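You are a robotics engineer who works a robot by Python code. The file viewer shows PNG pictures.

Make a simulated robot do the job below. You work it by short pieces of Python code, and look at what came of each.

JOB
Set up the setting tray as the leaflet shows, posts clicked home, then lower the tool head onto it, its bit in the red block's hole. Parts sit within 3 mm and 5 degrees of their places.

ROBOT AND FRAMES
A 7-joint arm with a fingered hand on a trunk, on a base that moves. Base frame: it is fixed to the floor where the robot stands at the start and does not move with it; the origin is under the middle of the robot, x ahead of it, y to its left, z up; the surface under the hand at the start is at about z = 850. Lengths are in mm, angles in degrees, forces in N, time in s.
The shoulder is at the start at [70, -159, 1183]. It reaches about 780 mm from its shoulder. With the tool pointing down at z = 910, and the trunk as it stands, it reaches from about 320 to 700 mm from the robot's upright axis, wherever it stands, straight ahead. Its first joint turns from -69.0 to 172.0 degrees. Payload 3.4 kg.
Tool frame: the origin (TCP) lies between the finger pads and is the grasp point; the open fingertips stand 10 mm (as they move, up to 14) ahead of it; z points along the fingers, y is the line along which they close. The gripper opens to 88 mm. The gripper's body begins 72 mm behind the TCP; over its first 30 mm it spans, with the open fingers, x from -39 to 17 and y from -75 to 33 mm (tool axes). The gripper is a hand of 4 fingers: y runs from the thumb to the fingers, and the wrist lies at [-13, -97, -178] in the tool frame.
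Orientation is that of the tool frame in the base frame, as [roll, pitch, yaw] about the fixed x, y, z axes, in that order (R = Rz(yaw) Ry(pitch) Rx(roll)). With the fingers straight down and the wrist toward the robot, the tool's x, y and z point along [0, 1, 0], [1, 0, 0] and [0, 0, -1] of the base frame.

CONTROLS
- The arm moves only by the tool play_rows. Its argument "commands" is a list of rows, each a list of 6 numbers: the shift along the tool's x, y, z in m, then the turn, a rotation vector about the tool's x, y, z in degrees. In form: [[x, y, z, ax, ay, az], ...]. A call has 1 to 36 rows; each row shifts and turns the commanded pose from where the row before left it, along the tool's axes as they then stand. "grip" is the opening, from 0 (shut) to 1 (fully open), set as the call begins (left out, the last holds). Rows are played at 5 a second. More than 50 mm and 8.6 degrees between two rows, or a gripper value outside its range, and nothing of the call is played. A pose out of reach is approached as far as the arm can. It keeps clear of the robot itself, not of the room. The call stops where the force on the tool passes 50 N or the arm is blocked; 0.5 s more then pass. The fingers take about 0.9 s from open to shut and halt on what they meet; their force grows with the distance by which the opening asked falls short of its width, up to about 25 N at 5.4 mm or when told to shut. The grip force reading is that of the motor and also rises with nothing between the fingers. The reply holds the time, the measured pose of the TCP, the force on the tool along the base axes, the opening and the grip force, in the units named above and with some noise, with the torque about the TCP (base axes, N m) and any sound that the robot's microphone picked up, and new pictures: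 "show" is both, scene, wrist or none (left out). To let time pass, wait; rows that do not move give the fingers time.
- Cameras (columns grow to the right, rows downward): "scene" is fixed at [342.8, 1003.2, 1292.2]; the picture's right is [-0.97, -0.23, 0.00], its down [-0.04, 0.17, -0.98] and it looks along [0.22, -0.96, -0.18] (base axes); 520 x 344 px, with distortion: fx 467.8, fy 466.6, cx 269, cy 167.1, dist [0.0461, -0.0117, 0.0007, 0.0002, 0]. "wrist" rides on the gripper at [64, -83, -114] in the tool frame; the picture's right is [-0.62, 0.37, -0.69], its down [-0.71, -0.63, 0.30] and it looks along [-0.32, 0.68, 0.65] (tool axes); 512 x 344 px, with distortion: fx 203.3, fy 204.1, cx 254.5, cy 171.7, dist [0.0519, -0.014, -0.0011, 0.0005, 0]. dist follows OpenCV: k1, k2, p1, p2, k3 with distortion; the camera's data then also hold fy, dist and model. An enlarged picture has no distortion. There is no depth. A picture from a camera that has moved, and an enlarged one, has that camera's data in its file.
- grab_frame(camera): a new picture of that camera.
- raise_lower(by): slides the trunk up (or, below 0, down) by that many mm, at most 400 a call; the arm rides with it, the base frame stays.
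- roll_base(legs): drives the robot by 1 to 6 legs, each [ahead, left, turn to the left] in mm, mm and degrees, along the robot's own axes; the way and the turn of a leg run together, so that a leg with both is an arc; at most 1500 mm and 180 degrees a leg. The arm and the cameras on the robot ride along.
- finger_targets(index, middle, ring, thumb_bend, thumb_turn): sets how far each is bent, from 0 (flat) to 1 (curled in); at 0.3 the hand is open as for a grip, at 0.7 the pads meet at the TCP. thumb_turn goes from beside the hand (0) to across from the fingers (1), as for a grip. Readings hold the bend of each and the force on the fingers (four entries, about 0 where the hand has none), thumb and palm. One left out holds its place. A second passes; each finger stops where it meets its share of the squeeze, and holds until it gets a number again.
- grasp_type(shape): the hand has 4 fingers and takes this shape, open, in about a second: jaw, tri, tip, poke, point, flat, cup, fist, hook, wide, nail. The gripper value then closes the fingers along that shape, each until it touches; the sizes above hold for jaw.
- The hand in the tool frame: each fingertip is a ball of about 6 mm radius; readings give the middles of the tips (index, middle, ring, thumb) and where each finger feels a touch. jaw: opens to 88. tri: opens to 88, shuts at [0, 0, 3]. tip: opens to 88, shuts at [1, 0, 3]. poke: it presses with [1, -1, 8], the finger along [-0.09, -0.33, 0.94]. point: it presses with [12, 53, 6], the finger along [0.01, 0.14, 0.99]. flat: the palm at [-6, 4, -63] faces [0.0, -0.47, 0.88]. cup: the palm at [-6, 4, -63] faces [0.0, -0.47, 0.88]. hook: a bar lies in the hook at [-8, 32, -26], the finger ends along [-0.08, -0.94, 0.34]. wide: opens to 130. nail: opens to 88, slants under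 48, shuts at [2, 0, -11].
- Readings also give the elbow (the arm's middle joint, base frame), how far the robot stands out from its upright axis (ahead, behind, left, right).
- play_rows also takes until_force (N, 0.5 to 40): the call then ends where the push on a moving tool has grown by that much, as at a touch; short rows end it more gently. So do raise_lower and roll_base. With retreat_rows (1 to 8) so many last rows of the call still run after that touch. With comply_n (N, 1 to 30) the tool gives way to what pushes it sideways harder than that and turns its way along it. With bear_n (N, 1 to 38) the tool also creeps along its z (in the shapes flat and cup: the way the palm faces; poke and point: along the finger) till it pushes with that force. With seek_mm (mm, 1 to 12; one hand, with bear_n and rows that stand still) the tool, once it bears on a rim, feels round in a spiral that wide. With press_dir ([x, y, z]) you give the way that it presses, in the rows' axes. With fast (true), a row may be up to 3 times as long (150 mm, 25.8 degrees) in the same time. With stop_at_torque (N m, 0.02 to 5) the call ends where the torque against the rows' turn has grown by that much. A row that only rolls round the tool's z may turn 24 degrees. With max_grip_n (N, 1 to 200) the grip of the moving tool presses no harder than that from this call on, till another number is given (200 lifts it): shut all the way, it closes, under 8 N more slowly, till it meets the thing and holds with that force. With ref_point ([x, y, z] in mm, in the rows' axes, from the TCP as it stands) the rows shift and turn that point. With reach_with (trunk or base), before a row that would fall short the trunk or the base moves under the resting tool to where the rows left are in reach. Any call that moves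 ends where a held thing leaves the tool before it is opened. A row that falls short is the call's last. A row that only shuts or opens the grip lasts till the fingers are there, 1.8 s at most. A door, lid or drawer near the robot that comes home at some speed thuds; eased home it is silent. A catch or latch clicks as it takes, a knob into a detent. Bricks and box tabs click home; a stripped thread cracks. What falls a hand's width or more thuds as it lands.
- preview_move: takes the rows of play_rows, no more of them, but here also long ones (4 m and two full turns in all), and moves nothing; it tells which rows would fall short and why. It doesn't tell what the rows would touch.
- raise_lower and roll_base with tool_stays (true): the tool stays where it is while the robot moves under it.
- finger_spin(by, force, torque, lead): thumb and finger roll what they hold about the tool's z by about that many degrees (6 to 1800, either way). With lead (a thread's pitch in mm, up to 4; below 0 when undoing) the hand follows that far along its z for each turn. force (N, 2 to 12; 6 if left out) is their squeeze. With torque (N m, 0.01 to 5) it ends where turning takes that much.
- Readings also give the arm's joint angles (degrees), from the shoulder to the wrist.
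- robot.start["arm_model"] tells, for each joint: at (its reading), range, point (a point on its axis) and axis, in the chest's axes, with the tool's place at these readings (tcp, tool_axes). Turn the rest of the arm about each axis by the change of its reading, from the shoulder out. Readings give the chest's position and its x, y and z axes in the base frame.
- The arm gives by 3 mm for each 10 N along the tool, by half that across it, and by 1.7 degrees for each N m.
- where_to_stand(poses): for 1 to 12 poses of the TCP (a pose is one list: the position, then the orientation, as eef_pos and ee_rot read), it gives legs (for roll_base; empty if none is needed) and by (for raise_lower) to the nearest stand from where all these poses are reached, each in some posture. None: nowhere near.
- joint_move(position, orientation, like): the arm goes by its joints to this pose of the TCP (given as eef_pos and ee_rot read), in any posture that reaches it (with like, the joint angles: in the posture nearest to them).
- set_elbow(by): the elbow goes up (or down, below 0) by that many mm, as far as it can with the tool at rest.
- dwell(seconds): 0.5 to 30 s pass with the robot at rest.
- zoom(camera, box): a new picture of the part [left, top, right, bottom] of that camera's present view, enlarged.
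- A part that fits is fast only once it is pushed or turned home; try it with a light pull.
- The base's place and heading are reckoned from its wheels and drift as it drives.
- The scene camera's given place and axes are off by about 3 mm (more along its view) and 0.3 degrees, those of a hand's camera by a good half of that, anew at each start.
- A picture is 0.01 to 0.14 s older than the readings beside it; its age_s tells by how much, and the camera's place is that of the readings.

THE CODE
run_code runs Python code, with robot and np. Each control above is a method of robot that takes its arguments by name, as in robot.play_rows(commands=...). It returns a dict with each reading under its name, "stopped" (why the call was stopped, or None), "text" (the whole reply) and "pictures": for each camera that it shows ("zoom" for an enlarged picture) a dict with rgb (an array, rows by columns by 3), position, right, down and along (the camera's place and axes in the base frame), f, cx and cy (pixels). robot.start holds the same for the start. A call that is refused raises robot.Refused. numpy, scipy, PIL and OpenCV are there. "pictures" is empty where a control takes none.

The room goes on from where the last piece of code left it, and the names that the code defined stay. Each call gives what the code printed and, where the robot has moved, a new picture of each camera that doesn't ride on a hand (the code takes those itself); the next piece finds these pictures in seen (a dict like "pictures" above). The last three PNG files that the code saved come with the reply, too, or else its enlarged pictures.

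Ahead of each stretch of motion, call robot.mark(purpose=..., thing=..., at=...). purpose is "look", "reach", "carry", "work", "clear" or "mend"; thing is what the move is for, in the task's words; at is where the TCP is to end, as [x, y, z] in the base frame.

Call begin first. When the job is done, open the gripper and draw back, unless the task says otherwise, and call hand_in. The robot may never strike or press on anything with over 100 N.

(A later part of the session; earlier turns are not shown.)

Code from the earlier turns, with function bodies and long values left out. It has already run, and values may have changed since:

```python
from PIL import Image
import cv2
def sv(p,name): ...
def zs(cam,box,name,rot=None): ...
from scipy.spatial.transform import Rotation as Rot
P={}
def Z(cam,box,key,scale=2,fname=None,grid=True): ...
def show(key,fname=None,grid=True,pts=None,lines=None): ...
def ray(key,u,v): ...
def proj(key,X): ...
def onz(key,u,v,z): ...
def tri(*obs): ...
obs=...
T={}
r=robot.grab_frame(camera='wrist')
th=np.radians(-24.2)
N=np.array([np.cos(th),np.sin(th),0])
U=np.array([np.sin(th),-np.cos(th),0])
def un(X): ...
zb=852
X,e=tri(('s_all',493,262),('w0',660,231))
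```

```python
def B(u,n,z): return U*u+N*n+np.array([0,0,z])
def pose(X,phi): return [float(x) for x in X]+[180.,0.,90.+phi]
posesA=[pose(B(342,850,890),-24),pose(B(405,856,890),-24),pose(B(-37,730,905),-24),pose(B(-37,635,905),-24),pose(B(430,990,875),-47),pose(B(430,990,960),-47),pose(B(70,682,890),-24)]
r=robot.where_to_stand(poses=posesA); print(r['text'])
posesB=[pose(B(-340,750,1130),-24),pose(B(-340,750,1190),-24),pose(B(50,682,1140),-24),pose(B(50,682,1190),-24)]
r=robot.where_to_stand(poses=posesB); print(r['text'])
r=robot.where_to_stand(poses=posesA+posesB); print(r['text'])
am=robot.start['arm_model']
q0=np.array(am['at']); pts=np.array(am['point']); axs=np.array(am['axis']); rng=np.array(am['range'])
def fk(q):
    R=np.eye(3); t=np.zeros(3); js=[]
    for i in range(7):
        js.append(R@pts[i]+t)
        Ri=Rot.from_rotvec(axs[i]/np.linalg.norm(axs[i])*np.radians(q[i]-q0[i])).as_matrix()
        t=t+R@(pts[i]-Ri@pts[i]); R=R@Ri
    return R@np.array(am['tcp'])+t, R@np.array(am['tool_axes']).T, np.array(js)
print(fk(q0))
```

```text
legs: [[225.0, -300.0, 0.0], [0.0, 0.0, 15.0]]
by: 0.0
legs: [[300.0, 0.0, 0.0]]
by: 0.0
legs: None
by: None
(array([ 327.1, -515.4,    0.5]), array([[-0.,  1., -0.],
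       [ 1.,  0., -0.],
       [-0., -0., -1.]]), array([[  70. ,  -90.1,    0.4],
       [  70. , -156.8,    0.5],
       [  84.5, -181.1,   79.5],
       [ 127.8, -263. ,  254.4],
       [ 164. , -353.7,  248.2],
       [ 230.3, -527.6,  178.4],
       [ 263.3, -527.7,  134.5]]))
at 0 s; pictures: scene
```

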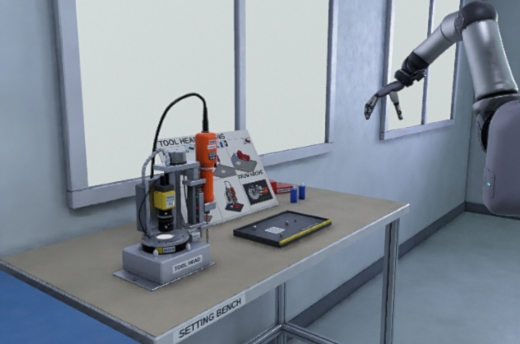

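```python
from scipy.optimize import least_squares
def Rof(rpy): return Rot.from_euler('xyz',rpy,degrees=True).as_matrix()
def Rdown(phi): return Rof([180,0,90+phi])
def ik(X,R,base,qi,zc=1183.,w=0.02):
    bx,by,h=base; Rb=Rot.from_euler('z',h,degrees=True).as_matrix()
    Xc=Rb.T@(np.array(X)-np.array([bx-4,by-2,zc])); Rc=Rb.T@R
    def f(q):
        p,Rr,_=fk(q); return np.r_[p-Xc,Rot.from_matrix(Rr@Rc.T).as_rotvec()*300,w*(q-qi)]
    s=least_squares(f,np.clip(qi,rng[:,0]+1,rng[:,1]-1),bounds=(rng[:,0],rng[:,1]))
    js=fk(s.x)[2]@Rb.T+np.array([bx-4,by-2,zc])
    return s.x,np.linalg.norm(s.fun[:6]),js
for (u,n,h,zc) in [(170,290,0,1183),(170,310,0,1183),(170,290,10,1183),(170,290,0,1100),(200,300,0,1130)]:
    b=B(u,n,0); base=(b[0],b[1],h); print('stand',u,n,h,zc,b)
    q=q0.copy()
    for ps in posesA:
        q,e,js=ik(ps[:3],Rof(ps[3:]),base,q,zc); print('  ',un(np.array(ps[:3])),q,round(e,1),un(js[3]))
for k in [(1000,435),(968,410),(970,250)]:
    o,d=ray('s_all',*k); 
    for y in (100,0): print(k,o+d*(y-o[1])/d[1])
```

```text
stand 170 290 0 1183 [ 194.8 -273.9    0. ]
   [342. 850. 890.] [146.5  50.9 -15.2 113.   28.   23.2 -60.1] 0.0 [ 441.8  613.1 1311. ]
   [405. 856. 890.] [153.2  55.  -25.8 107.2  23.3  14.5 -62.3] 0.0 [ 466.   594.8 1306.5]
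   [-37. 730. 905.] [124.2  -5.5  33.1 105.1  77.8  48.6 -45.7] 0.0 [ 149.5  619.  1319.4]
   [-37. 635. 905.] [127.6 -12.1  41.8 116.5  78.7  56.2 -31.3] 0.0 [ 124.3  590.2 1331. ]
   [430. 990. 875.] [ 112.7   55.2   16.6   65.9   85.3   26.3 -108.1] 0.0 [ 425.6  657.2 1222.9]
   [430. 990. 960.] [ 130.4   59.2   14.5   72.    87.4   37.4 -117.3] 0.0 [ 449.4  632.4 1259.8]
   [ 70. 682. 890.] [112.1  25.5  42.9 130.8  50.1  74.6 -40.5] 0.0 [ 279.2  685.1 1262.2]
stand 170 310 0 1183 [ 213.1 -282.1    0. ]
   [342. 850. 890.] [150.9  53.2 -18.1 117.7  26.1  26.4 -60.8] 0.0 [ 455.   622.1 1311. ]
   [405. 856. 890.] [158.9  56.2 -30.5 111.9  20.7  17.1 -62.1] 0.0 [ 476.4  601.9 1309. ]
   [-37. 730. 905.] [125.4  -7.1  34.4 108.   77.7  49.8 -42.2] 0.0 [ 143.9  632.  1323.9]
   [-37. 635. 905.] [128.3 -14.1  43.9 118.1  79.8  57.5 -28.6] 0.0 [ 117.   601.8 1332.5]
   [430. 990. 875.] [120.1  51.4   3.1  73.5  81.8  21.2 -96.8] 0.0 [ 418.1  676.2 1247.4]
   [430. 990. 960.] [ 138.8   54.3   -0.2   79.3   89.5   31.5 -111.3] 0.0 [ 442.   646.1 1287.8]
   [ 70. 682. 890.] [116.9  17.7  38.9 133.4  52.7  71.3 -32.1] 0.0 [ 245.9  693.4 1287. ]
stand 170 290 10 1183 [ 194.8 -273.9    0. ]
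   [342. 850. 890.] [ 115.3    8.1  -49.8  115.9  134.9  -46.2 -116.9] 0.0 [ 170.3  678.7 1283.8]
   [405. 856. 890.] [ 113.5   18.   -55.1  109.1  127.7  -50.1 -115.9] 0.0 [ 216.5  695.9 1272.1]
   [-37. 730. 905.] [135.7 -23.   10.2 112.7  86.8  22.3 -31.5] 0.1 [  57.7  533.1 1346.7]
   [-37. 635. 905.] [140.7 -23.   27.6 123.2  85.9  35.7 -20.6] 0.0 [  62.2  513.1 1362.5]
   [430. 990. 875.] [115.4  38.8 -32.1  70.3  59.3  -6.8 -42.4] 0.0 [ 306.7  702.7 1251.6]
   [430. 990. 960.] [124.9  29.1 -46.2  76.2  57.4 -16.6 -35.4] 0.0 [ 276.4  688.1 1301.7]
   [ 70. 682. 890.] [134.5  -4.   13.6 137.   50.   43.5  -4.5] 0.0 [ 119.2  598.6 1359. ]
stand 170 290 0 1100 [ 194.8 -273.9    0. ]
   [342. 850. 890.] [159.4  35.2 -24.4 117.4  43.1  12.2 -65.1] 0.0 [ 401.2  578.5 1299.5]
   [405. 856. 890.] [162.7  39.  -33.8 111.6  39.3   4.3 -68.7] 0.0 [ 424.8  569.3 1291.8]
   [-37. 730. 905.] [141.5  -7.7  32.2 108.5  97.1  42.2 -59.1] 0.0 [ 161.4  567.  1300.8]
   [-37. 635. 905.] [149.2 -13.1  43.5 120.   99.5  46.2 -45.5] 0.0 [ 148.7  523.  1319.9]
   [430. 990. 875.] [ 131.7   54.2    6.4   71.9   94.2   32.4 -117.2] 0.0 [ 434.3  637.9 1190.3]
   [430. 990. 960.] [ 144.4   54.8    6.8   72.3   98.8   43.4 -126.8] 0.0 [ 445.6  616.2 1217.9]
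   [ 70. 682. 890.] [134.8  22.8  40.8 135.9  68.2  65.3 -45.4] 0.0 [ 287.3  638.1 1272.1]
stand 200 300 0 1130 [ 191.7 -305.4    0. ]
   [342. 850. 890.] [153.7  38.3 -17.5 120.   36.   20.6 -57.2] 0.0 [ 432.8  607.8 1310.9]
   [405. 856. 890.] [159.5  43.1 -28.1 115.4  30.7  13.2 -60.7] 0.0 [ 463.2  591.4 1304.7]
   [-37. 730. 905.] [132.4  -9.   36.5 102.5  92.1  48.5 -55.4] 0.0 [ 172.9  598.6 1298. ]
   [-37. 635. 905.] [138.4 -15.2  46.4 113.1  94.2  53.5 -41.8] 0.0 [ 154.5  560.8 1315. ]
   [430. 990. 875.] [ 128.3   49.8    4.4   76.6   87.6   28.9 -103.4] 0.0 [ 445.3  658.9 1221.5]
   [430. 990. 960.] [ 142.7   51.6    4.2   78.8   94.3   39.5 -115.5] 0.0 [ 463.5  632.2 1253.1]
   [ 70. 682. 890.] [129.2  13.   41.5 130.7  67.5  64.1 -38.6] 0.0 [ 264.4  651.3 1289.2]
(1000, 435) [ 123.7  100.  1053. ]
(1000, 435) [  99.5    0.  1026.5]
(968, 410) [ 152.3  100.  1074.7]
(968, 410) [ 131.3    0.  1050.6]
(970, 250) [ 161.6  100.  1220. ]
(970, 250) [ 141.5    0.  1212. ]
at 0 s; pictures: none, as the robot has not moved
```

```python
robot.mark(purpose='reach',thing='post',at=[502,-798,1182])
r=robot.roll_base(legs=[[173,-278,0]]); print(r['text']); S=r
def G(key,cam='wrist',scale=2,**kw):
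    r=robot.grab_frame(camera=cam); P[key]=dict(r['pictures'][cam]); P[key]['s']=scale; show(key,**kw); return r
r=G('w1')
```

```text
t: 2.6
eef_pos: [502.3, -799.3, 1181.5]
ee_rot: [-180.0, -0.2, 90.0]
contact_force: [0.0, 0.3, 0.3]
ft_torque: [0.0, 0.0, 0.0]
width: 87.8
grasp_force: 0.0
shape: jaw
bend: [0.3, 0.3, 0.3, 0.3, 0.97]
finger forces: [0.0, 0.1, 0.1, 0.0, 0.1, 0.0]
fingertips: [[4.5, 49.1, 2.0], [-9.7, 50.4, 2.5], [-22.6, 50.0, -0.1], [-0.7, -50.0, 1.0]]
joint angles: [169.6, 17.1, -67.0, 91.0, 43.1, -61.3, -86.4]
elbow: [304.7, -544.9, 1437.5]
trunk travel left (down, up): [-806.0, 34.0]
robot x, y, heading: [172.7, -277.6, 0.4]
stands out: [391.0, 244.0, 257.0, 574.0]
chest position: [174.7, -281.2, 1183.6]
chest axes: [[1.0, -0.0001, -0.0003], [0.0001, 1.0, 0.0025], [0.0003, -0.0025, 1.0]]
at 3 s; pictures: scene, w1.png
```

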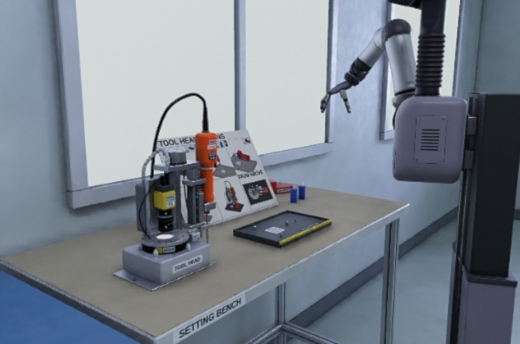

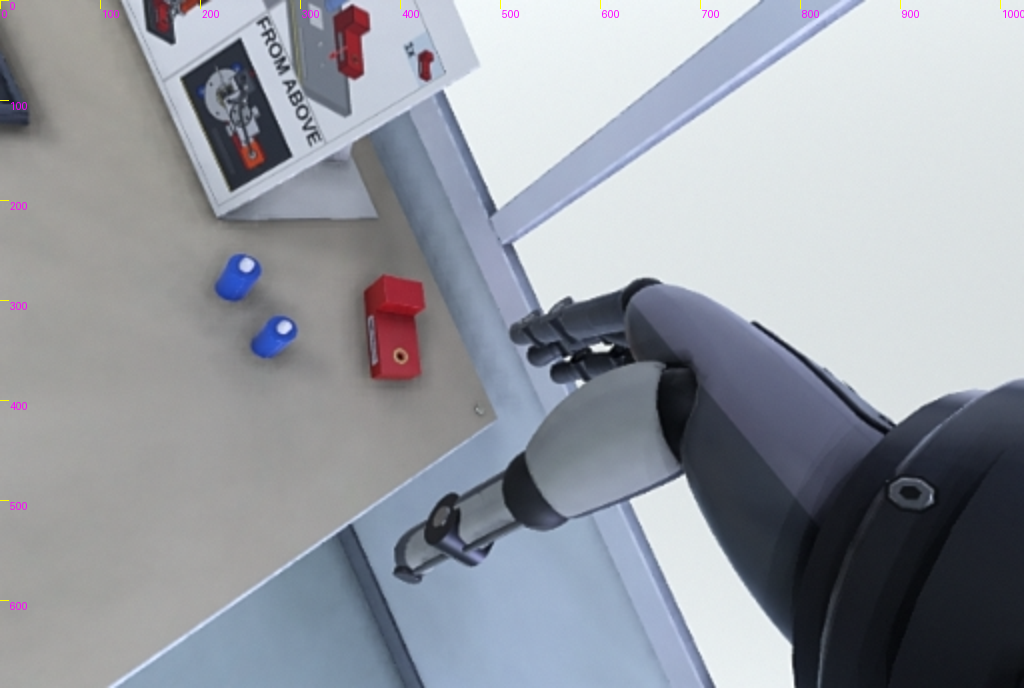

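```python
p=Z('wrist',[90,122,172,182],'w1_post')
p=Z('wrist',[160,132,236,196],'w1_blk')
p=Z('wrist',[80,15,160,100],'w1_leaf')
```

```text
at 3 s; pictures: w1_post.png, w1_blk.png, w1_leaf.png
```

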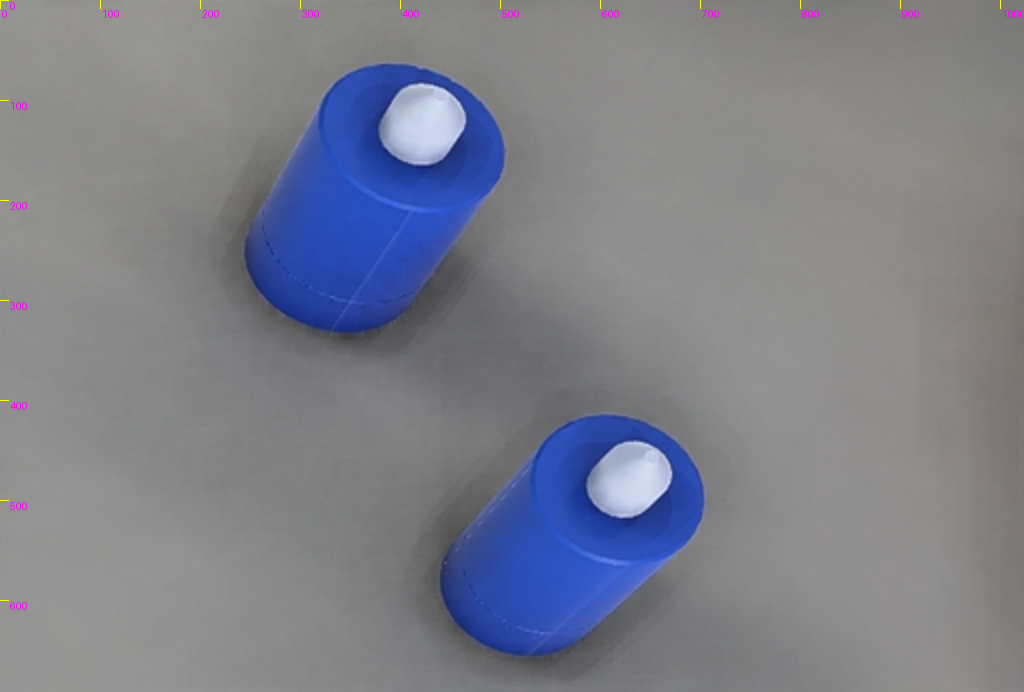

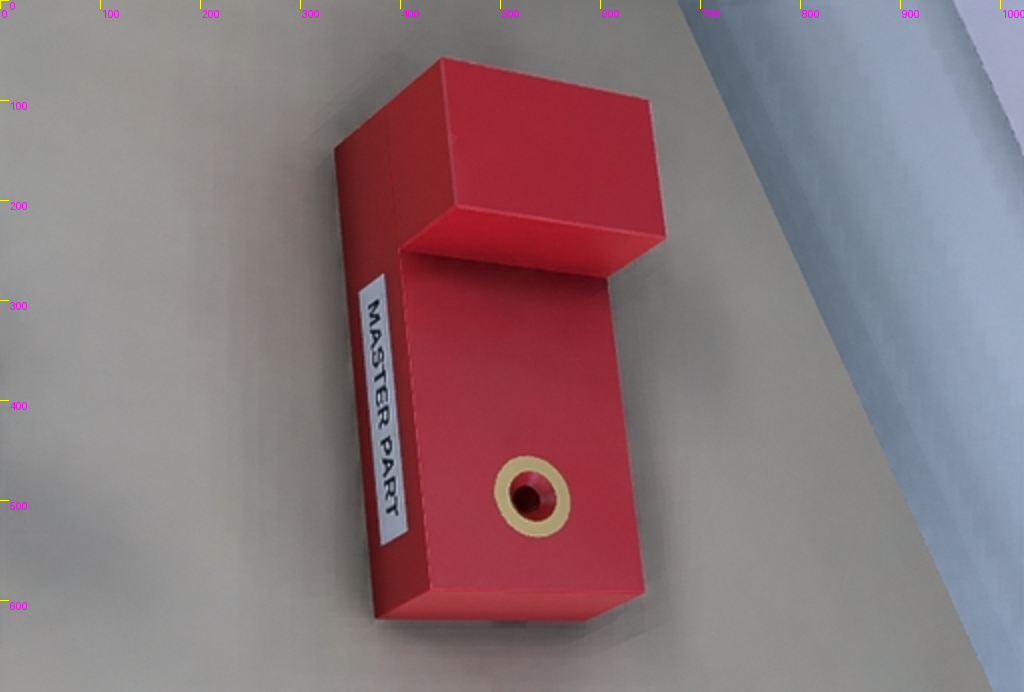

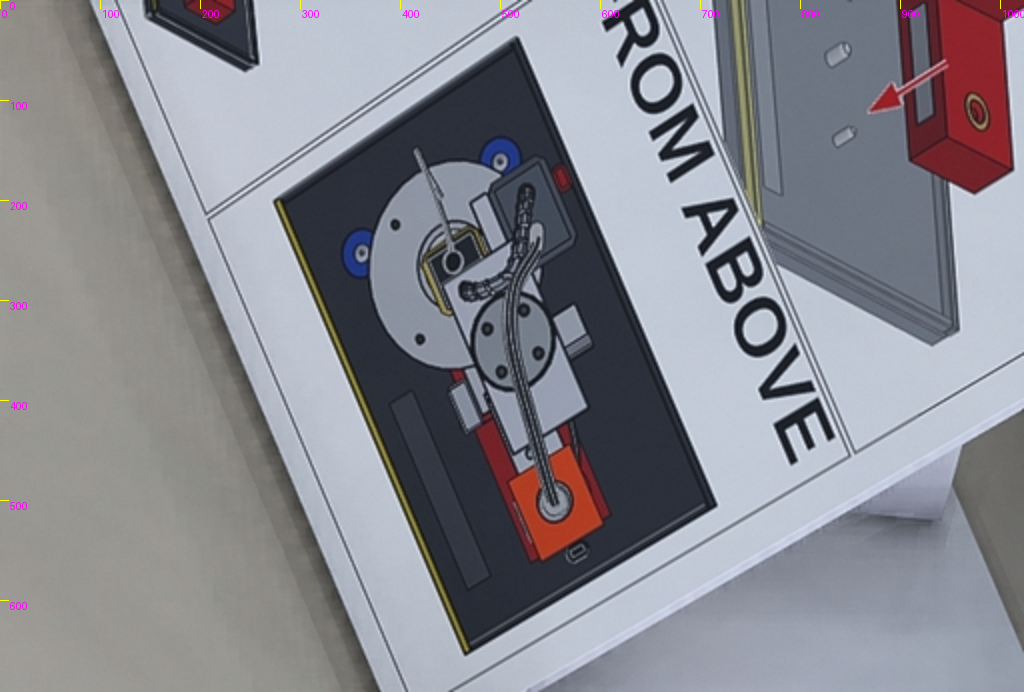

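```python
for nm,o in dict(p1=[('w_post',364,261),('w1_post',438,98)],p2=[('w_post',482,480),('w1_post',652,457)],
   p1s=[('s_post',554,291),('w1_post',438,98)],p2s=[('s_post',696,238),('w1_post',652,457)],
   hole=[('s_post',396,297),('w1_blk',533,496)],stepF=[('s_post',254,236),('w1_blk',456,206)],stepB=[('s_post',133,195),('w1_blk',665,237)],
   lowB=[('s_post',409,268),('w1_blk',645,593)],inF=[('s_post',254,346),('w1_blk',401,251)],
   lab1=[('s_post',267,375),('w1_blk',384,274)],lab2=[('s_post',267,427),('w1_blk',359,291)],lab1w=[('w_post',568,379),('w1_blk',384,274)],lab2w=[('w_post',546,386),('w1_blk',359,291)],
   leafc=[('w_post',124,62),('w1',217,216)]).items():
    X,e=tri(*o); print(nm,X,un(X),e)
for z0 in (850,853):
  print(z0)
  for nm,(u,v,z) in dict(botL=(335,149,0),botR=(376,618,0),botRB=(587,621,0),lowRF=(431,589,26),lowRB=(645,593,26),inF=(401,251,26),inB=(608,277,26),hiF=(456,206,52),hiB=(665,237,52),hiLF=(443,58,52),hiLB=(650,100,52),hole=(533,496,26)).items():
    X=onz('w1_blk',u,v,z0+z); print(nm,X,un(X))
src=np.float32([[275,201],[467,654],[717,506],[517,36]])
k=4; dst=np.float32([[0,168],[270,168],[270,0],[0,0]])*k+20
H=cv2.getPerspectiveTransform(src,dst)
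im=np.array(Image.fromarray(P['w1_leaf']['rgb']).resize((1024,692),Image.BICUBIC))
o=cv2.warpPerspective(im,H,(270*k+40,168*k+40),flags=cv2.INTER_CUBIC); Image.fromarray(o).save('top.png')
```

```text
p1 [ 632.9 -659.8  916.6] [342.3 847.8 916.6] [0.62, 0.62]
p2 [ 613.1 -719.9  916.4] [405.3 854.3 916.4] [0.62, 0.62]
p1s [ 635.3 -659.7  920.5] [341.3 849.9 920.5] [3.41, 3.41]
p2s [ 614.7 -719.6  921. ] [404.4 855.7 921. ] [2.96, 2.96]
hole [ 702.  -824.6  880.1] [464.4 978.3 880.1] [3.91, 3.91]
stepF [ 723.6 -766.6  905.3] [402.6 974.2 905.3] [4.17, 4.17]
stepB [ 760.7 -804.1  905.3] [ 421.6 1023.5  905.3] [4.32, 4.32]
lowB [ 705.4 -858.9  879.5] [494.2 995.5 879.5] [4.19, 4.19]
inF [ 723.6 -767.2  879.6] [403.1 974.5 879.6] [4.1, 4.1]
lab1 [ 720.9 -768.6  872.6] [405.6 972.6 872.6] [4.04, 4.04]
lab2 [ 720.9 -768.4  860.6] [405.3 972.5 860.6] [3.82, 3.82]
lab1w [ 720.7 -769.8  863.9] [406.7 973.  863.9] [1.22, 1.22]
lab2w [ 718.7 -769.   856.1] [406.8 970.8 856.1] [0.59, 0.59]
leafc [ 678.1 -598.2  854.9] [267.6 863.7 854.9] [1.76, 1.76]
850
botL [ 746.7 -742.4  850. ] [371.1 985.4 850. ]
botR [ 666.1 -821.5  850. ] [476.3 944.3 850. ]
botRB [ 703.1 -859.8  850. ] [496.  993.8 850. ]
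lowRF [ 665.5 -821.4  876. ] [476.4 943.7 876. ]
lowRB [ 702.7 -859.4  876. ] [495.8 993.2 876. ]
inF [ 721.1 -767.4  876. ] [404.4 972.3 876. ]
inB [ 758.5 -805.   876. ] [ 423.3 1021.9  876. ]
hiF [ 720.8 -766.8  902. ] [403.9 971.8 902. ]
hiB [ 757.9 -804.3  902. ] [ 423. 1021.  902.]
hiLF [ 746.3 -742.6  902. ] [371.4 985.1 902. ]
hiLB [ 783.3 -780.4  902. ] [ 390.7 1034.4  902. ]
hole [ 700.  -825.2  876. ] [465.7 976.7 876. ]
853
botL [ 744.5 -742.4  853. ] [372.  983.4 853. ]
botR [ 664.5 -821.   853. ] [476.4 942.6 853. ]
botRB [ 701.2 -859.   853. ] [496.  991.7 853. ]
lowRF [ 663.7 -820.8  879. ] [476.6 941.9 879. ]
lowRB [ 700.7 -858.5  879. ] [495.9 991.  879. ]
inF [ 719.  -767.2  879. ] [405.1 970.3 879. ]
inB [ 756.1 -804.5  879. ] [ 423.9 1019.5  879. ]
hiF [ 718.6 -766.6  905. ] [404.7 969.6 905. ]
hiB [ 755.3 -803.8  905. ] [ 423.6 1018.4  905. ]
hiLF [ 743.8 -742.5  905. ] [372.4 982.8 905. ]
hiLB [ 780.5 -780.1  905. ] [ 391.6 1031.7  905. ]
hole [ 698.  -824.6  879. ] [466.  974.6 879. ]
at 3 s; pictures: top.png
```

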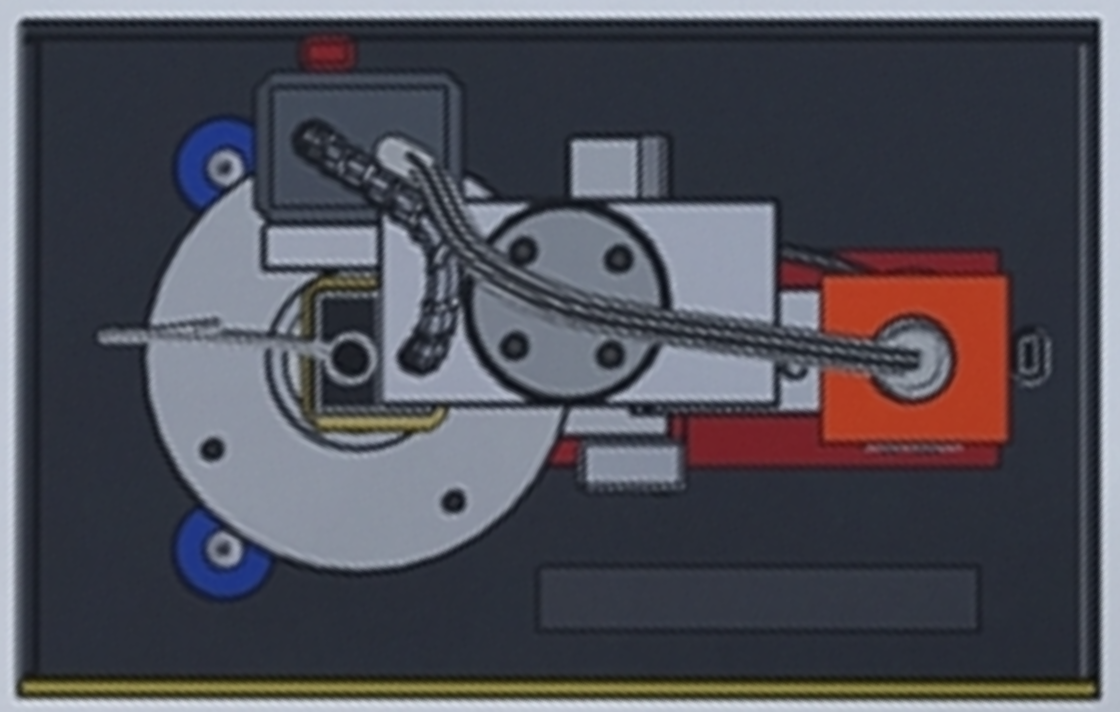

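```python
def projN(key,X):
    p=P[key]; s=p.get('s',1); d=np.atleast_2d(X)-p['position']
    z=d@p['along']; x=d@p['right']/z; y=d@p['down']/z
    return np.c_[(x*p['f']+p['cx']+.5)*s-.5,(y*p.get('fy',p['f'])+p['cy']+.5)*s-.5]
def circ(C,a,r,n=72):
    a=np.array(a,float); a/=np.linalg.norm(a); e1=np.cross(a,[1,0.01,0]); e1/=np.linalg.norm(e1); e2=np.cross(a,e1)
    t=np.linspace(0,2*np.pi,n); return np.array(C)+r*(np.outer(np.cos(t),e1)+np.outer(np.sin(t),e2))
from scipy.spatial import ConvexHull
def hulld(uv,pts):
    E=ConvexHull(uv).equations; return (pts@E[:,:2].T+E[:,2]).max(1)
def big(key):
    p=P[key]; s=p['s']; return np.array(Image.fromarray(p['rgb']).resize((p['rgb'].shape[1]*s,p['rgb'].shape[0]*s),Image.BICUBIC)).astype(float)
def bluecont(key,seed,thr=0.25):
    im=cv2.GaussianBlur(big(key),(0,0),1.0); m=((im[...,2]-im[...,0])/(im[...,2]+im[...,0]+10)>thr).astype(np.uint8)
    cs,_=cv2.findContours(m,cv2.RETR_EXTERNAL,cv2.CHAIN_APPROX_NONE)
    c=max(cs,key=lambda c:cv2.pointPolygonTest(c,tuple(map(float,seed)),True)); return c[:,0].astype(float)
def cylhull(key,C,a,r,h):
    a=np.array(a,float)/np.linalg.norm(a); return projN(key,np.r_[circ(C,a,r),circ(np.array(C)+a*h,a,r)])
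for nm,seed,seed0,x0 in [('p1',(330,250),(240,310),[633,-660]),('p2',(520,580),(360,520),[613,-720])]:
    c=bluecont('w1_post',seed); c0=bluecont('w_post',seed0)
    s=least_squares(lambda x:hulld(cylhull('w1_post',[x[0],x[1],850],[0,0,1],x[2],x[3]),c)+.5,x0+[13,52],loss='cauchy',f_scale=1); print(nm,np.round(s.x,2).tolist(),un(np.r_[s.x[:2],850]),np.median(abs(s.fun)))
    s=least_squares(lambda x:hulld(cylhull('w_post',[x[0],x[1],850],[0,0,1],x[2],x[3]),c0)+.5,x0+[13,52],loss='cauchy',f_scale=1); print(nm,np.round(s.x,2).tolist(),np.median(abs(s.fun)))
```

```text
p1 [633.97, -659.48, 12.69, 51.94] [341.6 848.6 850. ] 0.3472114302094127
p1 [632.3, -659.39, 12.76, 50.84] 0.3995689161987741
p2 [613.31, -719.72, 12.74, 51.91] [405.1 854.4 850. ] 0.39222926592836416
p2 [611.85, -719.87, 12.75, 50.89] 0.4227581138026153
at 3 s; pictures: none, as the robot has not moved
```

```python
from scipy.spatial.transform import Slerp
from scipy.interpolate import splprep,splev
def cur(): return np.array(S['eef_pos'],float),Rof(S['ee_rot'])
def mkrows(poses,p=None,R=None):
    if p is None: p,R=cur()
    rows=[]
    for X,Rn in poses:
        rows.append([float(v) for v in np.r_[R.T@(np.array(X)-p)/1000,np.degrees(Rot.from_matrix(R.T@Rn).as_rotvec())]]); p,R=np.array(X,float),Rn
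    return rows
def path(wps,R1=None,step=40,rstep=7,blend=40,rspan=(0,1),nmin=2):
    p,R=cur(); W=[p]+[np.array(w,float) for w in wps]; R1=R if R1 is None else R1
    pts_=[W[0]]
    for i in range(1,len(W)-1):
        a,b,c=W[i-1],W[i],W[i+1]; la=np.linalg.norm(b-a); lc=np.linalg.norm(c-b)
        da=min(blend,la*(0.5 if i>1 else 0.7)); dc=min(blend,lc*(0.5 if i<len(W)-2 else 0.7))
        s_=b+(a-b)*da/la; e_=b+(c-b)*dc/lc
        for t in np.linspace(0,1,15): pts_.append((1-t)**2*s_+2*t*(1-t)*b+t*t*e_)
    pts_.append(W[-1]); pts_=np.array(pts_)
    L=np.r_[0,np.cumsum(np.linalg.norm(np.diff(pts_,axis=0),axis=1)+1e-9)]
    ang=np.degrees(Rot.from_matrix(R.T@R1).magnitude()); sl=Slerp([0,1],Rot.from_matrix([R,R1]))
    for n in range(nmin,200):
        k=np.arange(n)+.5; v=np.minimum(1,np.minimum(k/2.0,(n-k)/2.5)); f=np.cumsum(v)/v.sum()
        g=np.clip((f-rspan[0])/(rspan[1]-rspan[0]),0,1)
        if np.diff(np.r_[0,f]).max()*L[-1]<=step and np.diff(np.r_[0,g]).max()*ang<=rstep: break
    return [(np.array([np.interp(fi*L[-1],L,pts_[:,j]) for j in range(3)]),sl(gi).as_matrix()) for fi,gi in zip(f,g)]
def rep(r):
    print('t',r['t'],'stopped',r['stopped'],'pos',r['eef_pos'],'un',un(np.array(r['eef_pos'])),'rot',r['ee_rot'],'\n F',r['contact_force'],'T',r['ft_torque'],'w',r['width'],'gf',r['grasp_force'],'ff',r['finger forces'],'\n tips',r['fingertips'],'\n q',r['joint angles'],'elbow',r['elbow'])
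    known=('t:','eef_pos','ee_rot','contact_force','ft_torque','width','grasp_force','shape','bend','finger forces','fingertips','joint angles','elbow','trunk travel','robot x','stands out','chest')
    for l in r['text'].split('\n'):
        if not l.startswith(known): print('  >',l)
def play(rows,**kw):
    global S
    S=robot.play_rows(commands=rows,**kw); rep(S); return S
def go(wps,R1=None,step=40,rstep=7,blend=40,rspan=(0,1),tail=0,nmin=2,**kw):
    rows=mkrows(path(wps,R1,step,rstep,blend,rspan,nmin))+[[0.]*6]*tail; print(len(rows),'rows'); return play(rows,**kw)
def prev(wps,R1=None,**k): print(robot.preview_move(commands=mkrows(path(wps,R1,**k)))['text'])
p1=np.array([633.6,-659.5,850]); p2=np.array([613.2,-719.8,850])
Rp=Rdown(-22)
prev([p2+[-10,0,170],p2+[0,0,95]],Rp)
robot.mark(purpose='reach',thing='post',at=[613,-720,887])
S=robot.grasp_type(shape='tri'); rep(S)
off=Rp@np.array([1.5,0,0])
go([p2+off+[-5,0,170],p2+off+[0,0,90]],Rp,rspan=(0,.85),grip=0.65,tail=1)
r=G('w2')
```

```text
every row is in reach
fingertips at the last pose, as now bent (base frame): [[660.0, -732.0, 944.0], [655.0, -746.0, 943.0], [650.0, -759.0, 946.0], [566.0, -700.0, 945.0]]
t 3.5 stopped None pos [502.6, -798.2, 1181.7] un [ 522.   785.6 1181.7] rot [-180.0, -0.1, 90.0] 
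 F [0.3, 1.0, 0.8] T [0.02, 0.0, 0.01] w 86.2 gf 0.1 ff [0.0, 0.1, 0.0, 0.0, 0.0, 0.0] 
 tips [[7.0, 48.9, 1.6], [-7.1, 49.5, 3.2], [-21.7, -6.7, -42.1], [-0.7, -50.0, 1.0]] 
 q [169.7, 17.0, -67.0, 91.0, 43.1, -61.3, -86.4] elbow [304.7, -544.9, 1437.5]
11 rows
t 6.9 stopped None pos [612.6, -719.8, 941.5] un [405.4 853.8 941.5] rot [179.9, -0.1, 68.0] 
 F [0.4, -0.6, 0.1] T [0.04, -0.01, 0.02] w 57.4 gf 0.1 ff [0.0, 0.1, 0.0, 0.0, 0.0, 0.0] 
 tips [[6.7, 35.1, 4.0], [-7.8, 34.7, 3.2], [-21.5, -5.9, -45.4], [0.3, -35.3, 2.2]] 
 q [134.4, 15.1, -41.3, 109.0, 114.7, -28.8, -119.3] elbow [447.7, -528.0, 1353.9]
  > joints allow a turn about the tool's z of: [360.0, -150.0]
at 7 s; pictures: scene, w2.png
```

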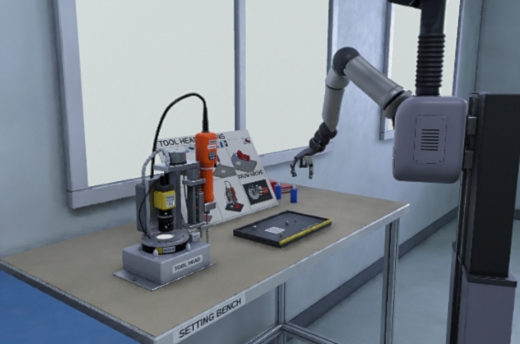

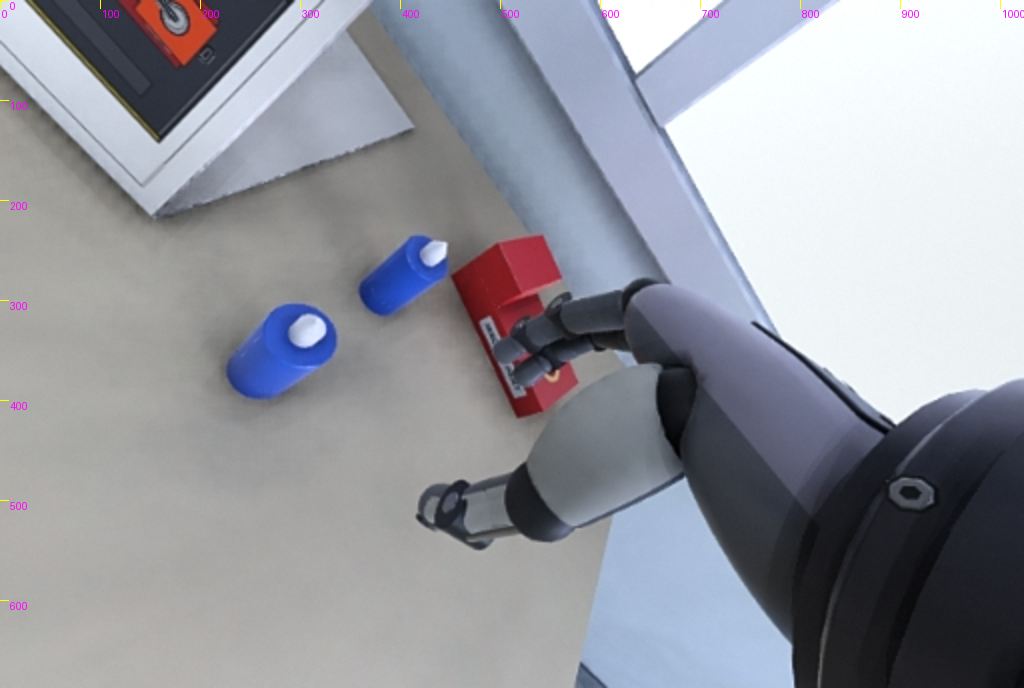

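```python
p=Z('scene',[262,140,342,208],'s2')
p=Z('wrist',[100,100,300,220],'w2z')
r=G('w2',pts=[p1,p1+[0,0,66],p2,p2+[0,0,66]])
print(P['w2']['position'],P['w2']['age_s'],r['text'])
```

```text
[ 559.4 -629.1 1056.2] 0.049 taken
at 7 s; pictures: s2.png, w2z.png, w2.png
```

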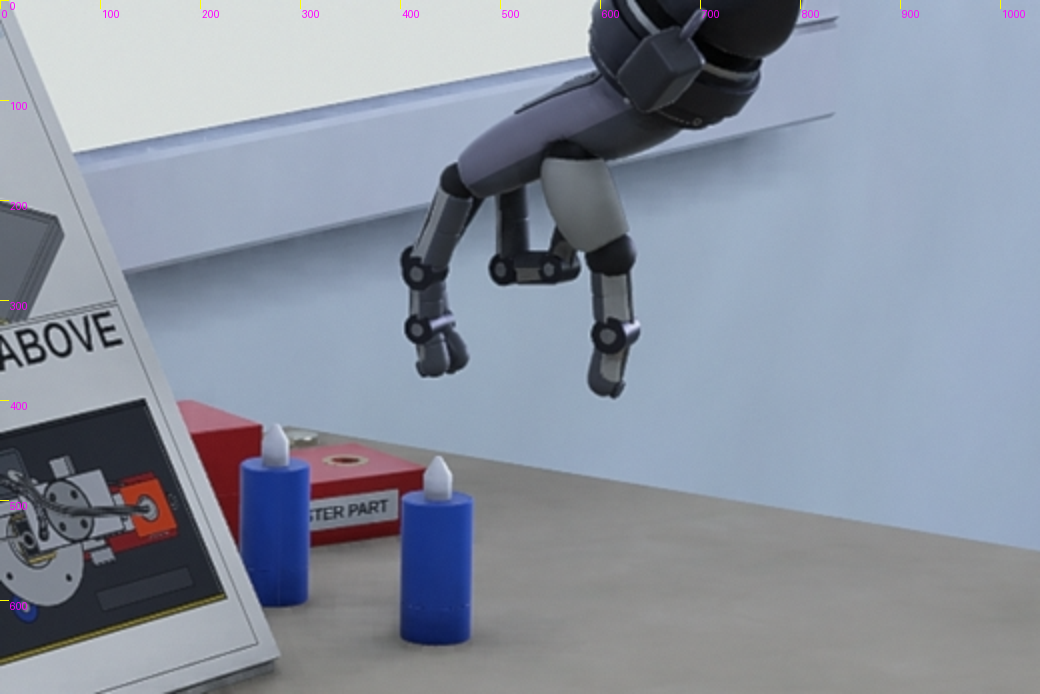

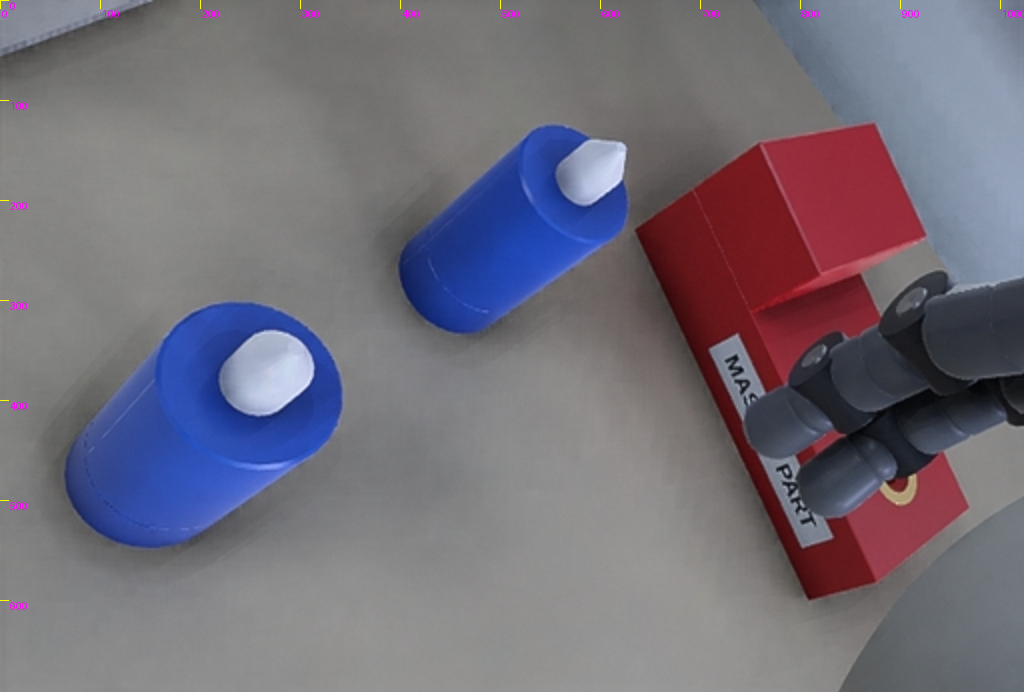

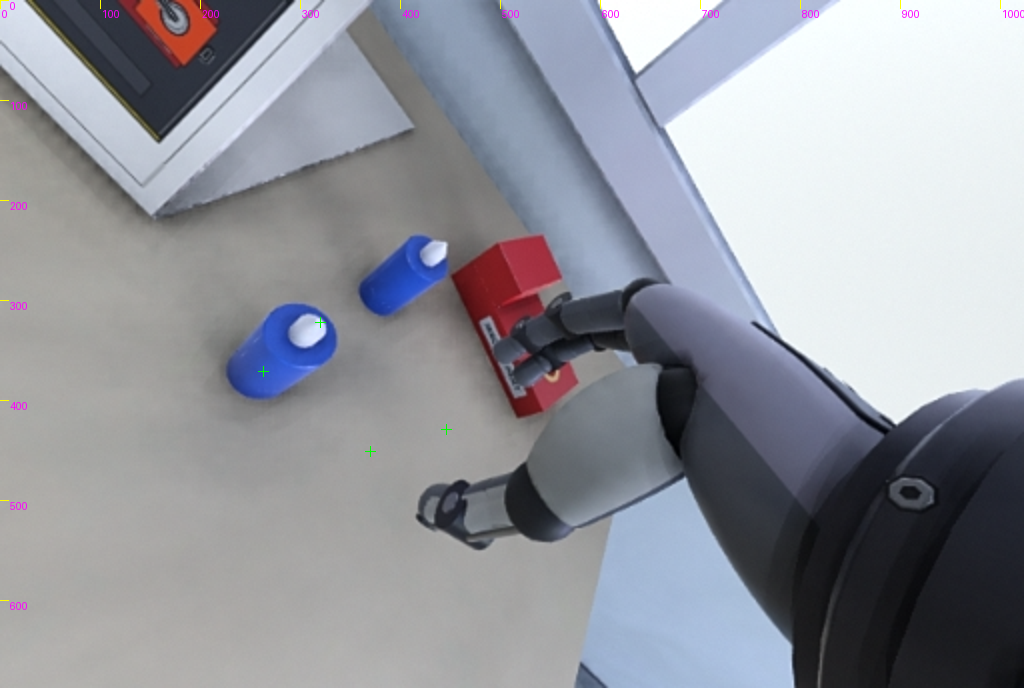

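```python
def fitpost(key,seed,x0,z=850):
    c=bluecont(key,seed)
    s=least_squares(lambda x:hulld(cylhull(key,[x[0],x[1],z],[0,0,1],x[2],x[3]),c)+.5,list(x0)+[13,52],loss='cauchy',f_scale=1); print(np.round(s.x,2).tolist(),un(np.r_[s.x[:2],z]),np.median(abs(s.fun)))
    s2=least_squares(lambda x:hulld(cylhull(key,x,[0,0,1],12.75,52),c)+.5,list(s.x[:2])+[z],loss='cauchy',f_scale=1); print('   free z',np.round(s2.x,2).tolist(),np.median(abs(s2.fun)))
    return np.r_[s.x[:2],z]
p1=fitpost('w2z',(150,470),[633,-660])
p2=fitpost('w2z',(460,270),onz('w2z',450,285,850)[:2])
for nm,(u,v,z) in dict(botL=(636,230,0),botR=(809,599,0),lowRF=(875,582,26),lowRB=(969,507,26),hiF=(820,275,52),hiB=(925,238,52),hiLF=(762,143,52),hiLB=(875,124,52)).items():
    X=onz('w2z',u,v,850+z); print(nm,X,un(X))
for nm,a,b in [('botL',(636,230),(335,149)),('botR',(809,599),(376,618)),('lowRF',(875,582),(431,589)),('hiF',(820,275),(456,206)),('hiLB',(875,124),(650,100)),('hiLF',(762,143),(443,58))]:
    print(nm,tri(('w2z',)+a,('w1_blk',)+b))
```

```text
[633.05, -658.61, 12.8, 51.57] [341.2 847.4 850. ] 0.44161898301460667
   free z [633.03, -658.61, 849.73] 0.45052973714081546
[701.43, -698.37, 12.84, 51.11] [349.5 926.1 850. ] 0.3536269253795865
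   free z [701.76, -698.53, 849.09] 0.635831738970495
botL [ 746.2 -742.   850. ] [370.9 984.8 850. ]
botR [ 665.3 -821.2  850. ] [476.4 943.4 850. ]
lowRF [ 664.4 -819.9  876. ] [475.5 942.1 876. ]
lowRB [ 702.  -858.5  876. ] [495.3 992.3 876. ]
hiF [ 719.7 -765.5  902. ] [403.2 970.2 902. ]
hiB [ 756.3 -803.1  902. ] [ 422.5 1019.   902. ]
hiLF [ 745.7 -741.8  902. ] [370.9 984.2 902. ]
hiLB [ 782.2 -779.5  902. ] [ 390.3 1033.   902. ]
botL (array([ 747.1, -742.5,  849.2]), [0.13, 0.13])
botR (array([ 665.7, -821.5,  849.9]), [0.38, 0.38])
lowRF (array([ 665.7, -821.6,  874.6]), [0.47, 0.47])
hiF (array([ 721.8, -767. ,  900.4]), [0.28, 0.28])
hiLB (array([ 784.1, -780.6,  900.9]), [0.18, 0.18])
hiLF (array([ 747.2, -742.6,  900.8]), [0.04, 0.04])
at 7 s; pictures: none, as the robot has not moved
```

```python
robot.mark(purpose='reach',thing='post',at=[633,-659,888])
go([p1+[0,0,82],p1+[0,0,38]],Rp,step=25,blend=30,grip=0.6,tail=1)
p=Z('wrist',[170,150,310,270],'w3z')
x=fitpost('w3z',(400,400),p1[:2])
p,R=cur(); print('post in tool',R.T@(x-p))
```

```text
8 rows
t 8.7 stopped None pos [633.9, -656.5, 885.7] un [339.  847.3 885.7] rot [-180.0, -0.1, 68.0] 
 F [-0.3, 0.2, -0.3] T [0.02, -0.02, -0.01] w 51.9 gf 0.0 ff [0.0, 0.1, 0.0, 0.1, 0.1, 0.0] 
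 tips [[7.4, 32.0, 3.9], [-7.6, 32.0, 3.0], [-21.5, -5.9, -45.4], [0.7, -32.3, 1.6]] 
 q [121.9, 4.1, -35.0, 111.4, 136.7, -33.2, -125.6] elbow [493.9, -473.9, 1308.4]
  > joints allow a turn about the tool's z of: [350.0, -150.0]
[632.97, -659.37, 12.83, 51.36] [342.  847.6 850. ] 0.4124729348274059
   free z [632.82, -659.1, 850.22] 0.5978675247800425
post in tool [-3.1  0.2 35.7]
at 9 s; pictures: scene, w3z.png
```

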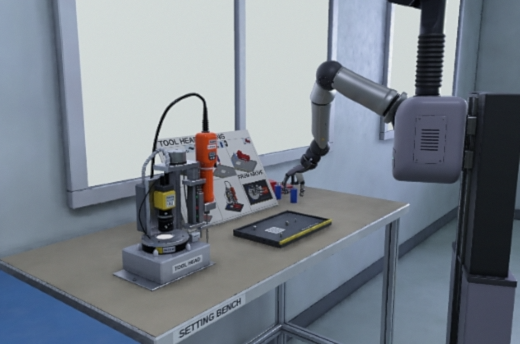

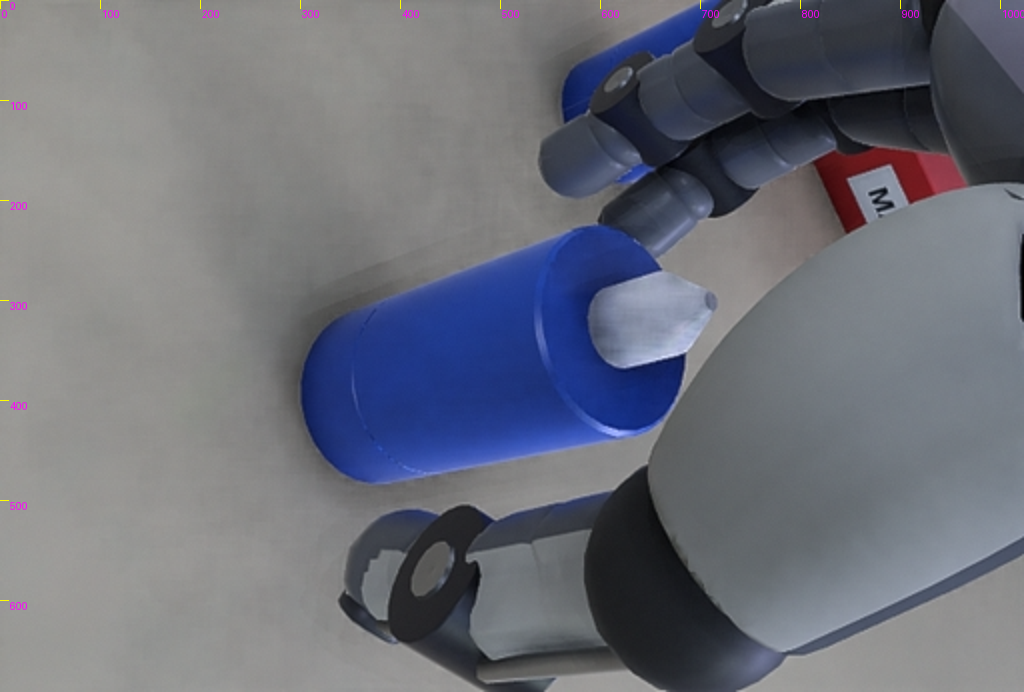

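```python
r=robot.grab_frame(camera='wrist'); print(r['pictures']['wrist']['position'],P['w3z']['position'], r.keys())
play([[-0.0028,0,-0.001,0,0,0],[0]*6,[0]*6,[0]*6],grip=0.0)
p=Z('wrist',[170,150,310,270],'w4z')
```

```text
[ 579.8 -566.3 1002.7] [ 579.8 -566.3 1002.7] dict_keys(['stopped', 'text', 'taken', 'pictures'])
t 10.0 stopped None pos [631.1, -659.5, 886.6] un [342.8 846.  886.6] rot [179.9, -0.1, 67.9] 
 F [0.7, -0.6, 1.3] T [-0.01, -0.02, -0.01] w 19.7 gf 0.1 ff [1.8, 0.0, 0.1, 0.0, 1.3, 0.0] 
 tips [[6.9, 16.3, 4.6], [-7.9, 14.1, 2.9], [-21.5, -5.9, -45.4], [-0.1, -18.7, 2.6]] 
 q [121.9, 4.6, -35.3, 111.2, 136.3, -33.5, -125.6] elbow [489.8, -478.1, 1310.7]
  > mean force: [0.1, -0.12, 0.17]
  > touch: [[5.8, 11.3, 3.9], -, -, [1.1, -13.8, 2.9]]
  > joints allow a turn about the tool's z of: [350.0, -150.0]
at 10 s; pictures: scene, w4z.png
```

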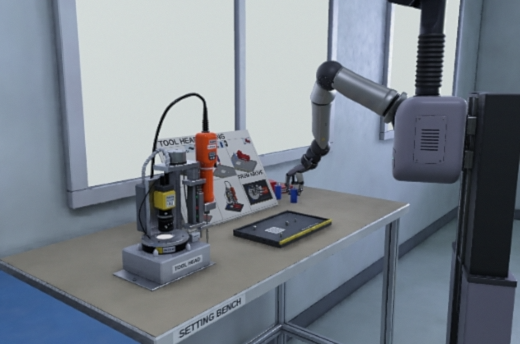

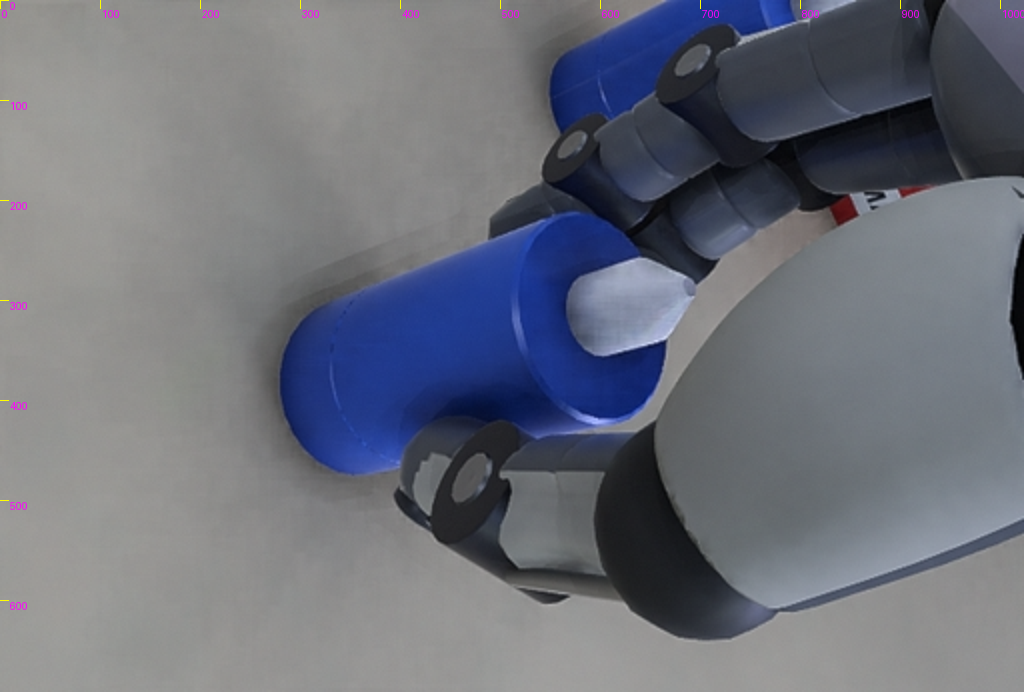

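```python
sF=onz('w_studs',537,63,874); sN=onz('w_tray',372,168,874); print(sF,sN)
Rq=Rdown(-5)
p,R=cur()
wp=[p+[-3,2,70],B(300,790,968),sF+[-8,-25,90],sF+[0,0,58]]
prev(wp,Rq)
robot.mark(purpose='carry',thing='post',at=[float(sF[0]),float(sF[1]),899])
rows=[[0]*6]+mkrows(path(wp,Rq,step=45,rspan=(.1,.9)))+[[0]*6]*2
play(rows)
r=G('w5'); p=Z('wrist',[150,150,310,270],'w5z')
```

```text
[ 678.2 -265.2  874. ] [ 591.  -226.5  874. ]
would fall short: row 9, 10, 11, 12, 13, 14, 15 (row 9: the arm would meet the robot's body; short by 11.0 mm and 0.0 degrees; another posture of the arm reaches the last pose; with reach_with the robot looks for a place from which the rows are in reach)
fingertips at the last pose, as now bent (base frame): [[695.0, -259.0, 928.0], [692.0, -274.0, 929.0], [671.0, -285.0, 978.0], [659.0, -263.0, 929.0]]
t 12.9 stopped None pos [636.7, -437.5, 969.5] un [138.1 760.1 969.5] rot [-179.7, 0.0, 78.6] 
 F [-0.1, 0.2, -0.2] T [-0.02, 0.03, -0.01] w 12.9 gf 24.9 ff [13.0, 10.1, 0.0, 0.0, 20.8, 0.1] 
 tips [[6.1, 14.6, 3.9], [-6.2, 8.8, 2.8], [-20.5, -4.5, -55.3], [0.7, -16.8, 1.5]] 
 q [149.2, -17.3, -6.0, 129.4, 159.7, -16.4, -137.9] elbow [409.8, -356.3, 1401.9]
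  > touch: [[7.2, 12.2, 3.2], [-3.0, 7.6, 6.4], -, [1.6, -12.4, 1.8]]
  > out of reach, approached as far as the arm can: row 9 (row 9: the arm would meet the robot's body; short by 20.0 mm and 1.0 degrees)
  > joints allow a turn about the tool's z of: [0.0, -230.0]
at 13 s; pictures: scene, w5.png, w5z.png
```

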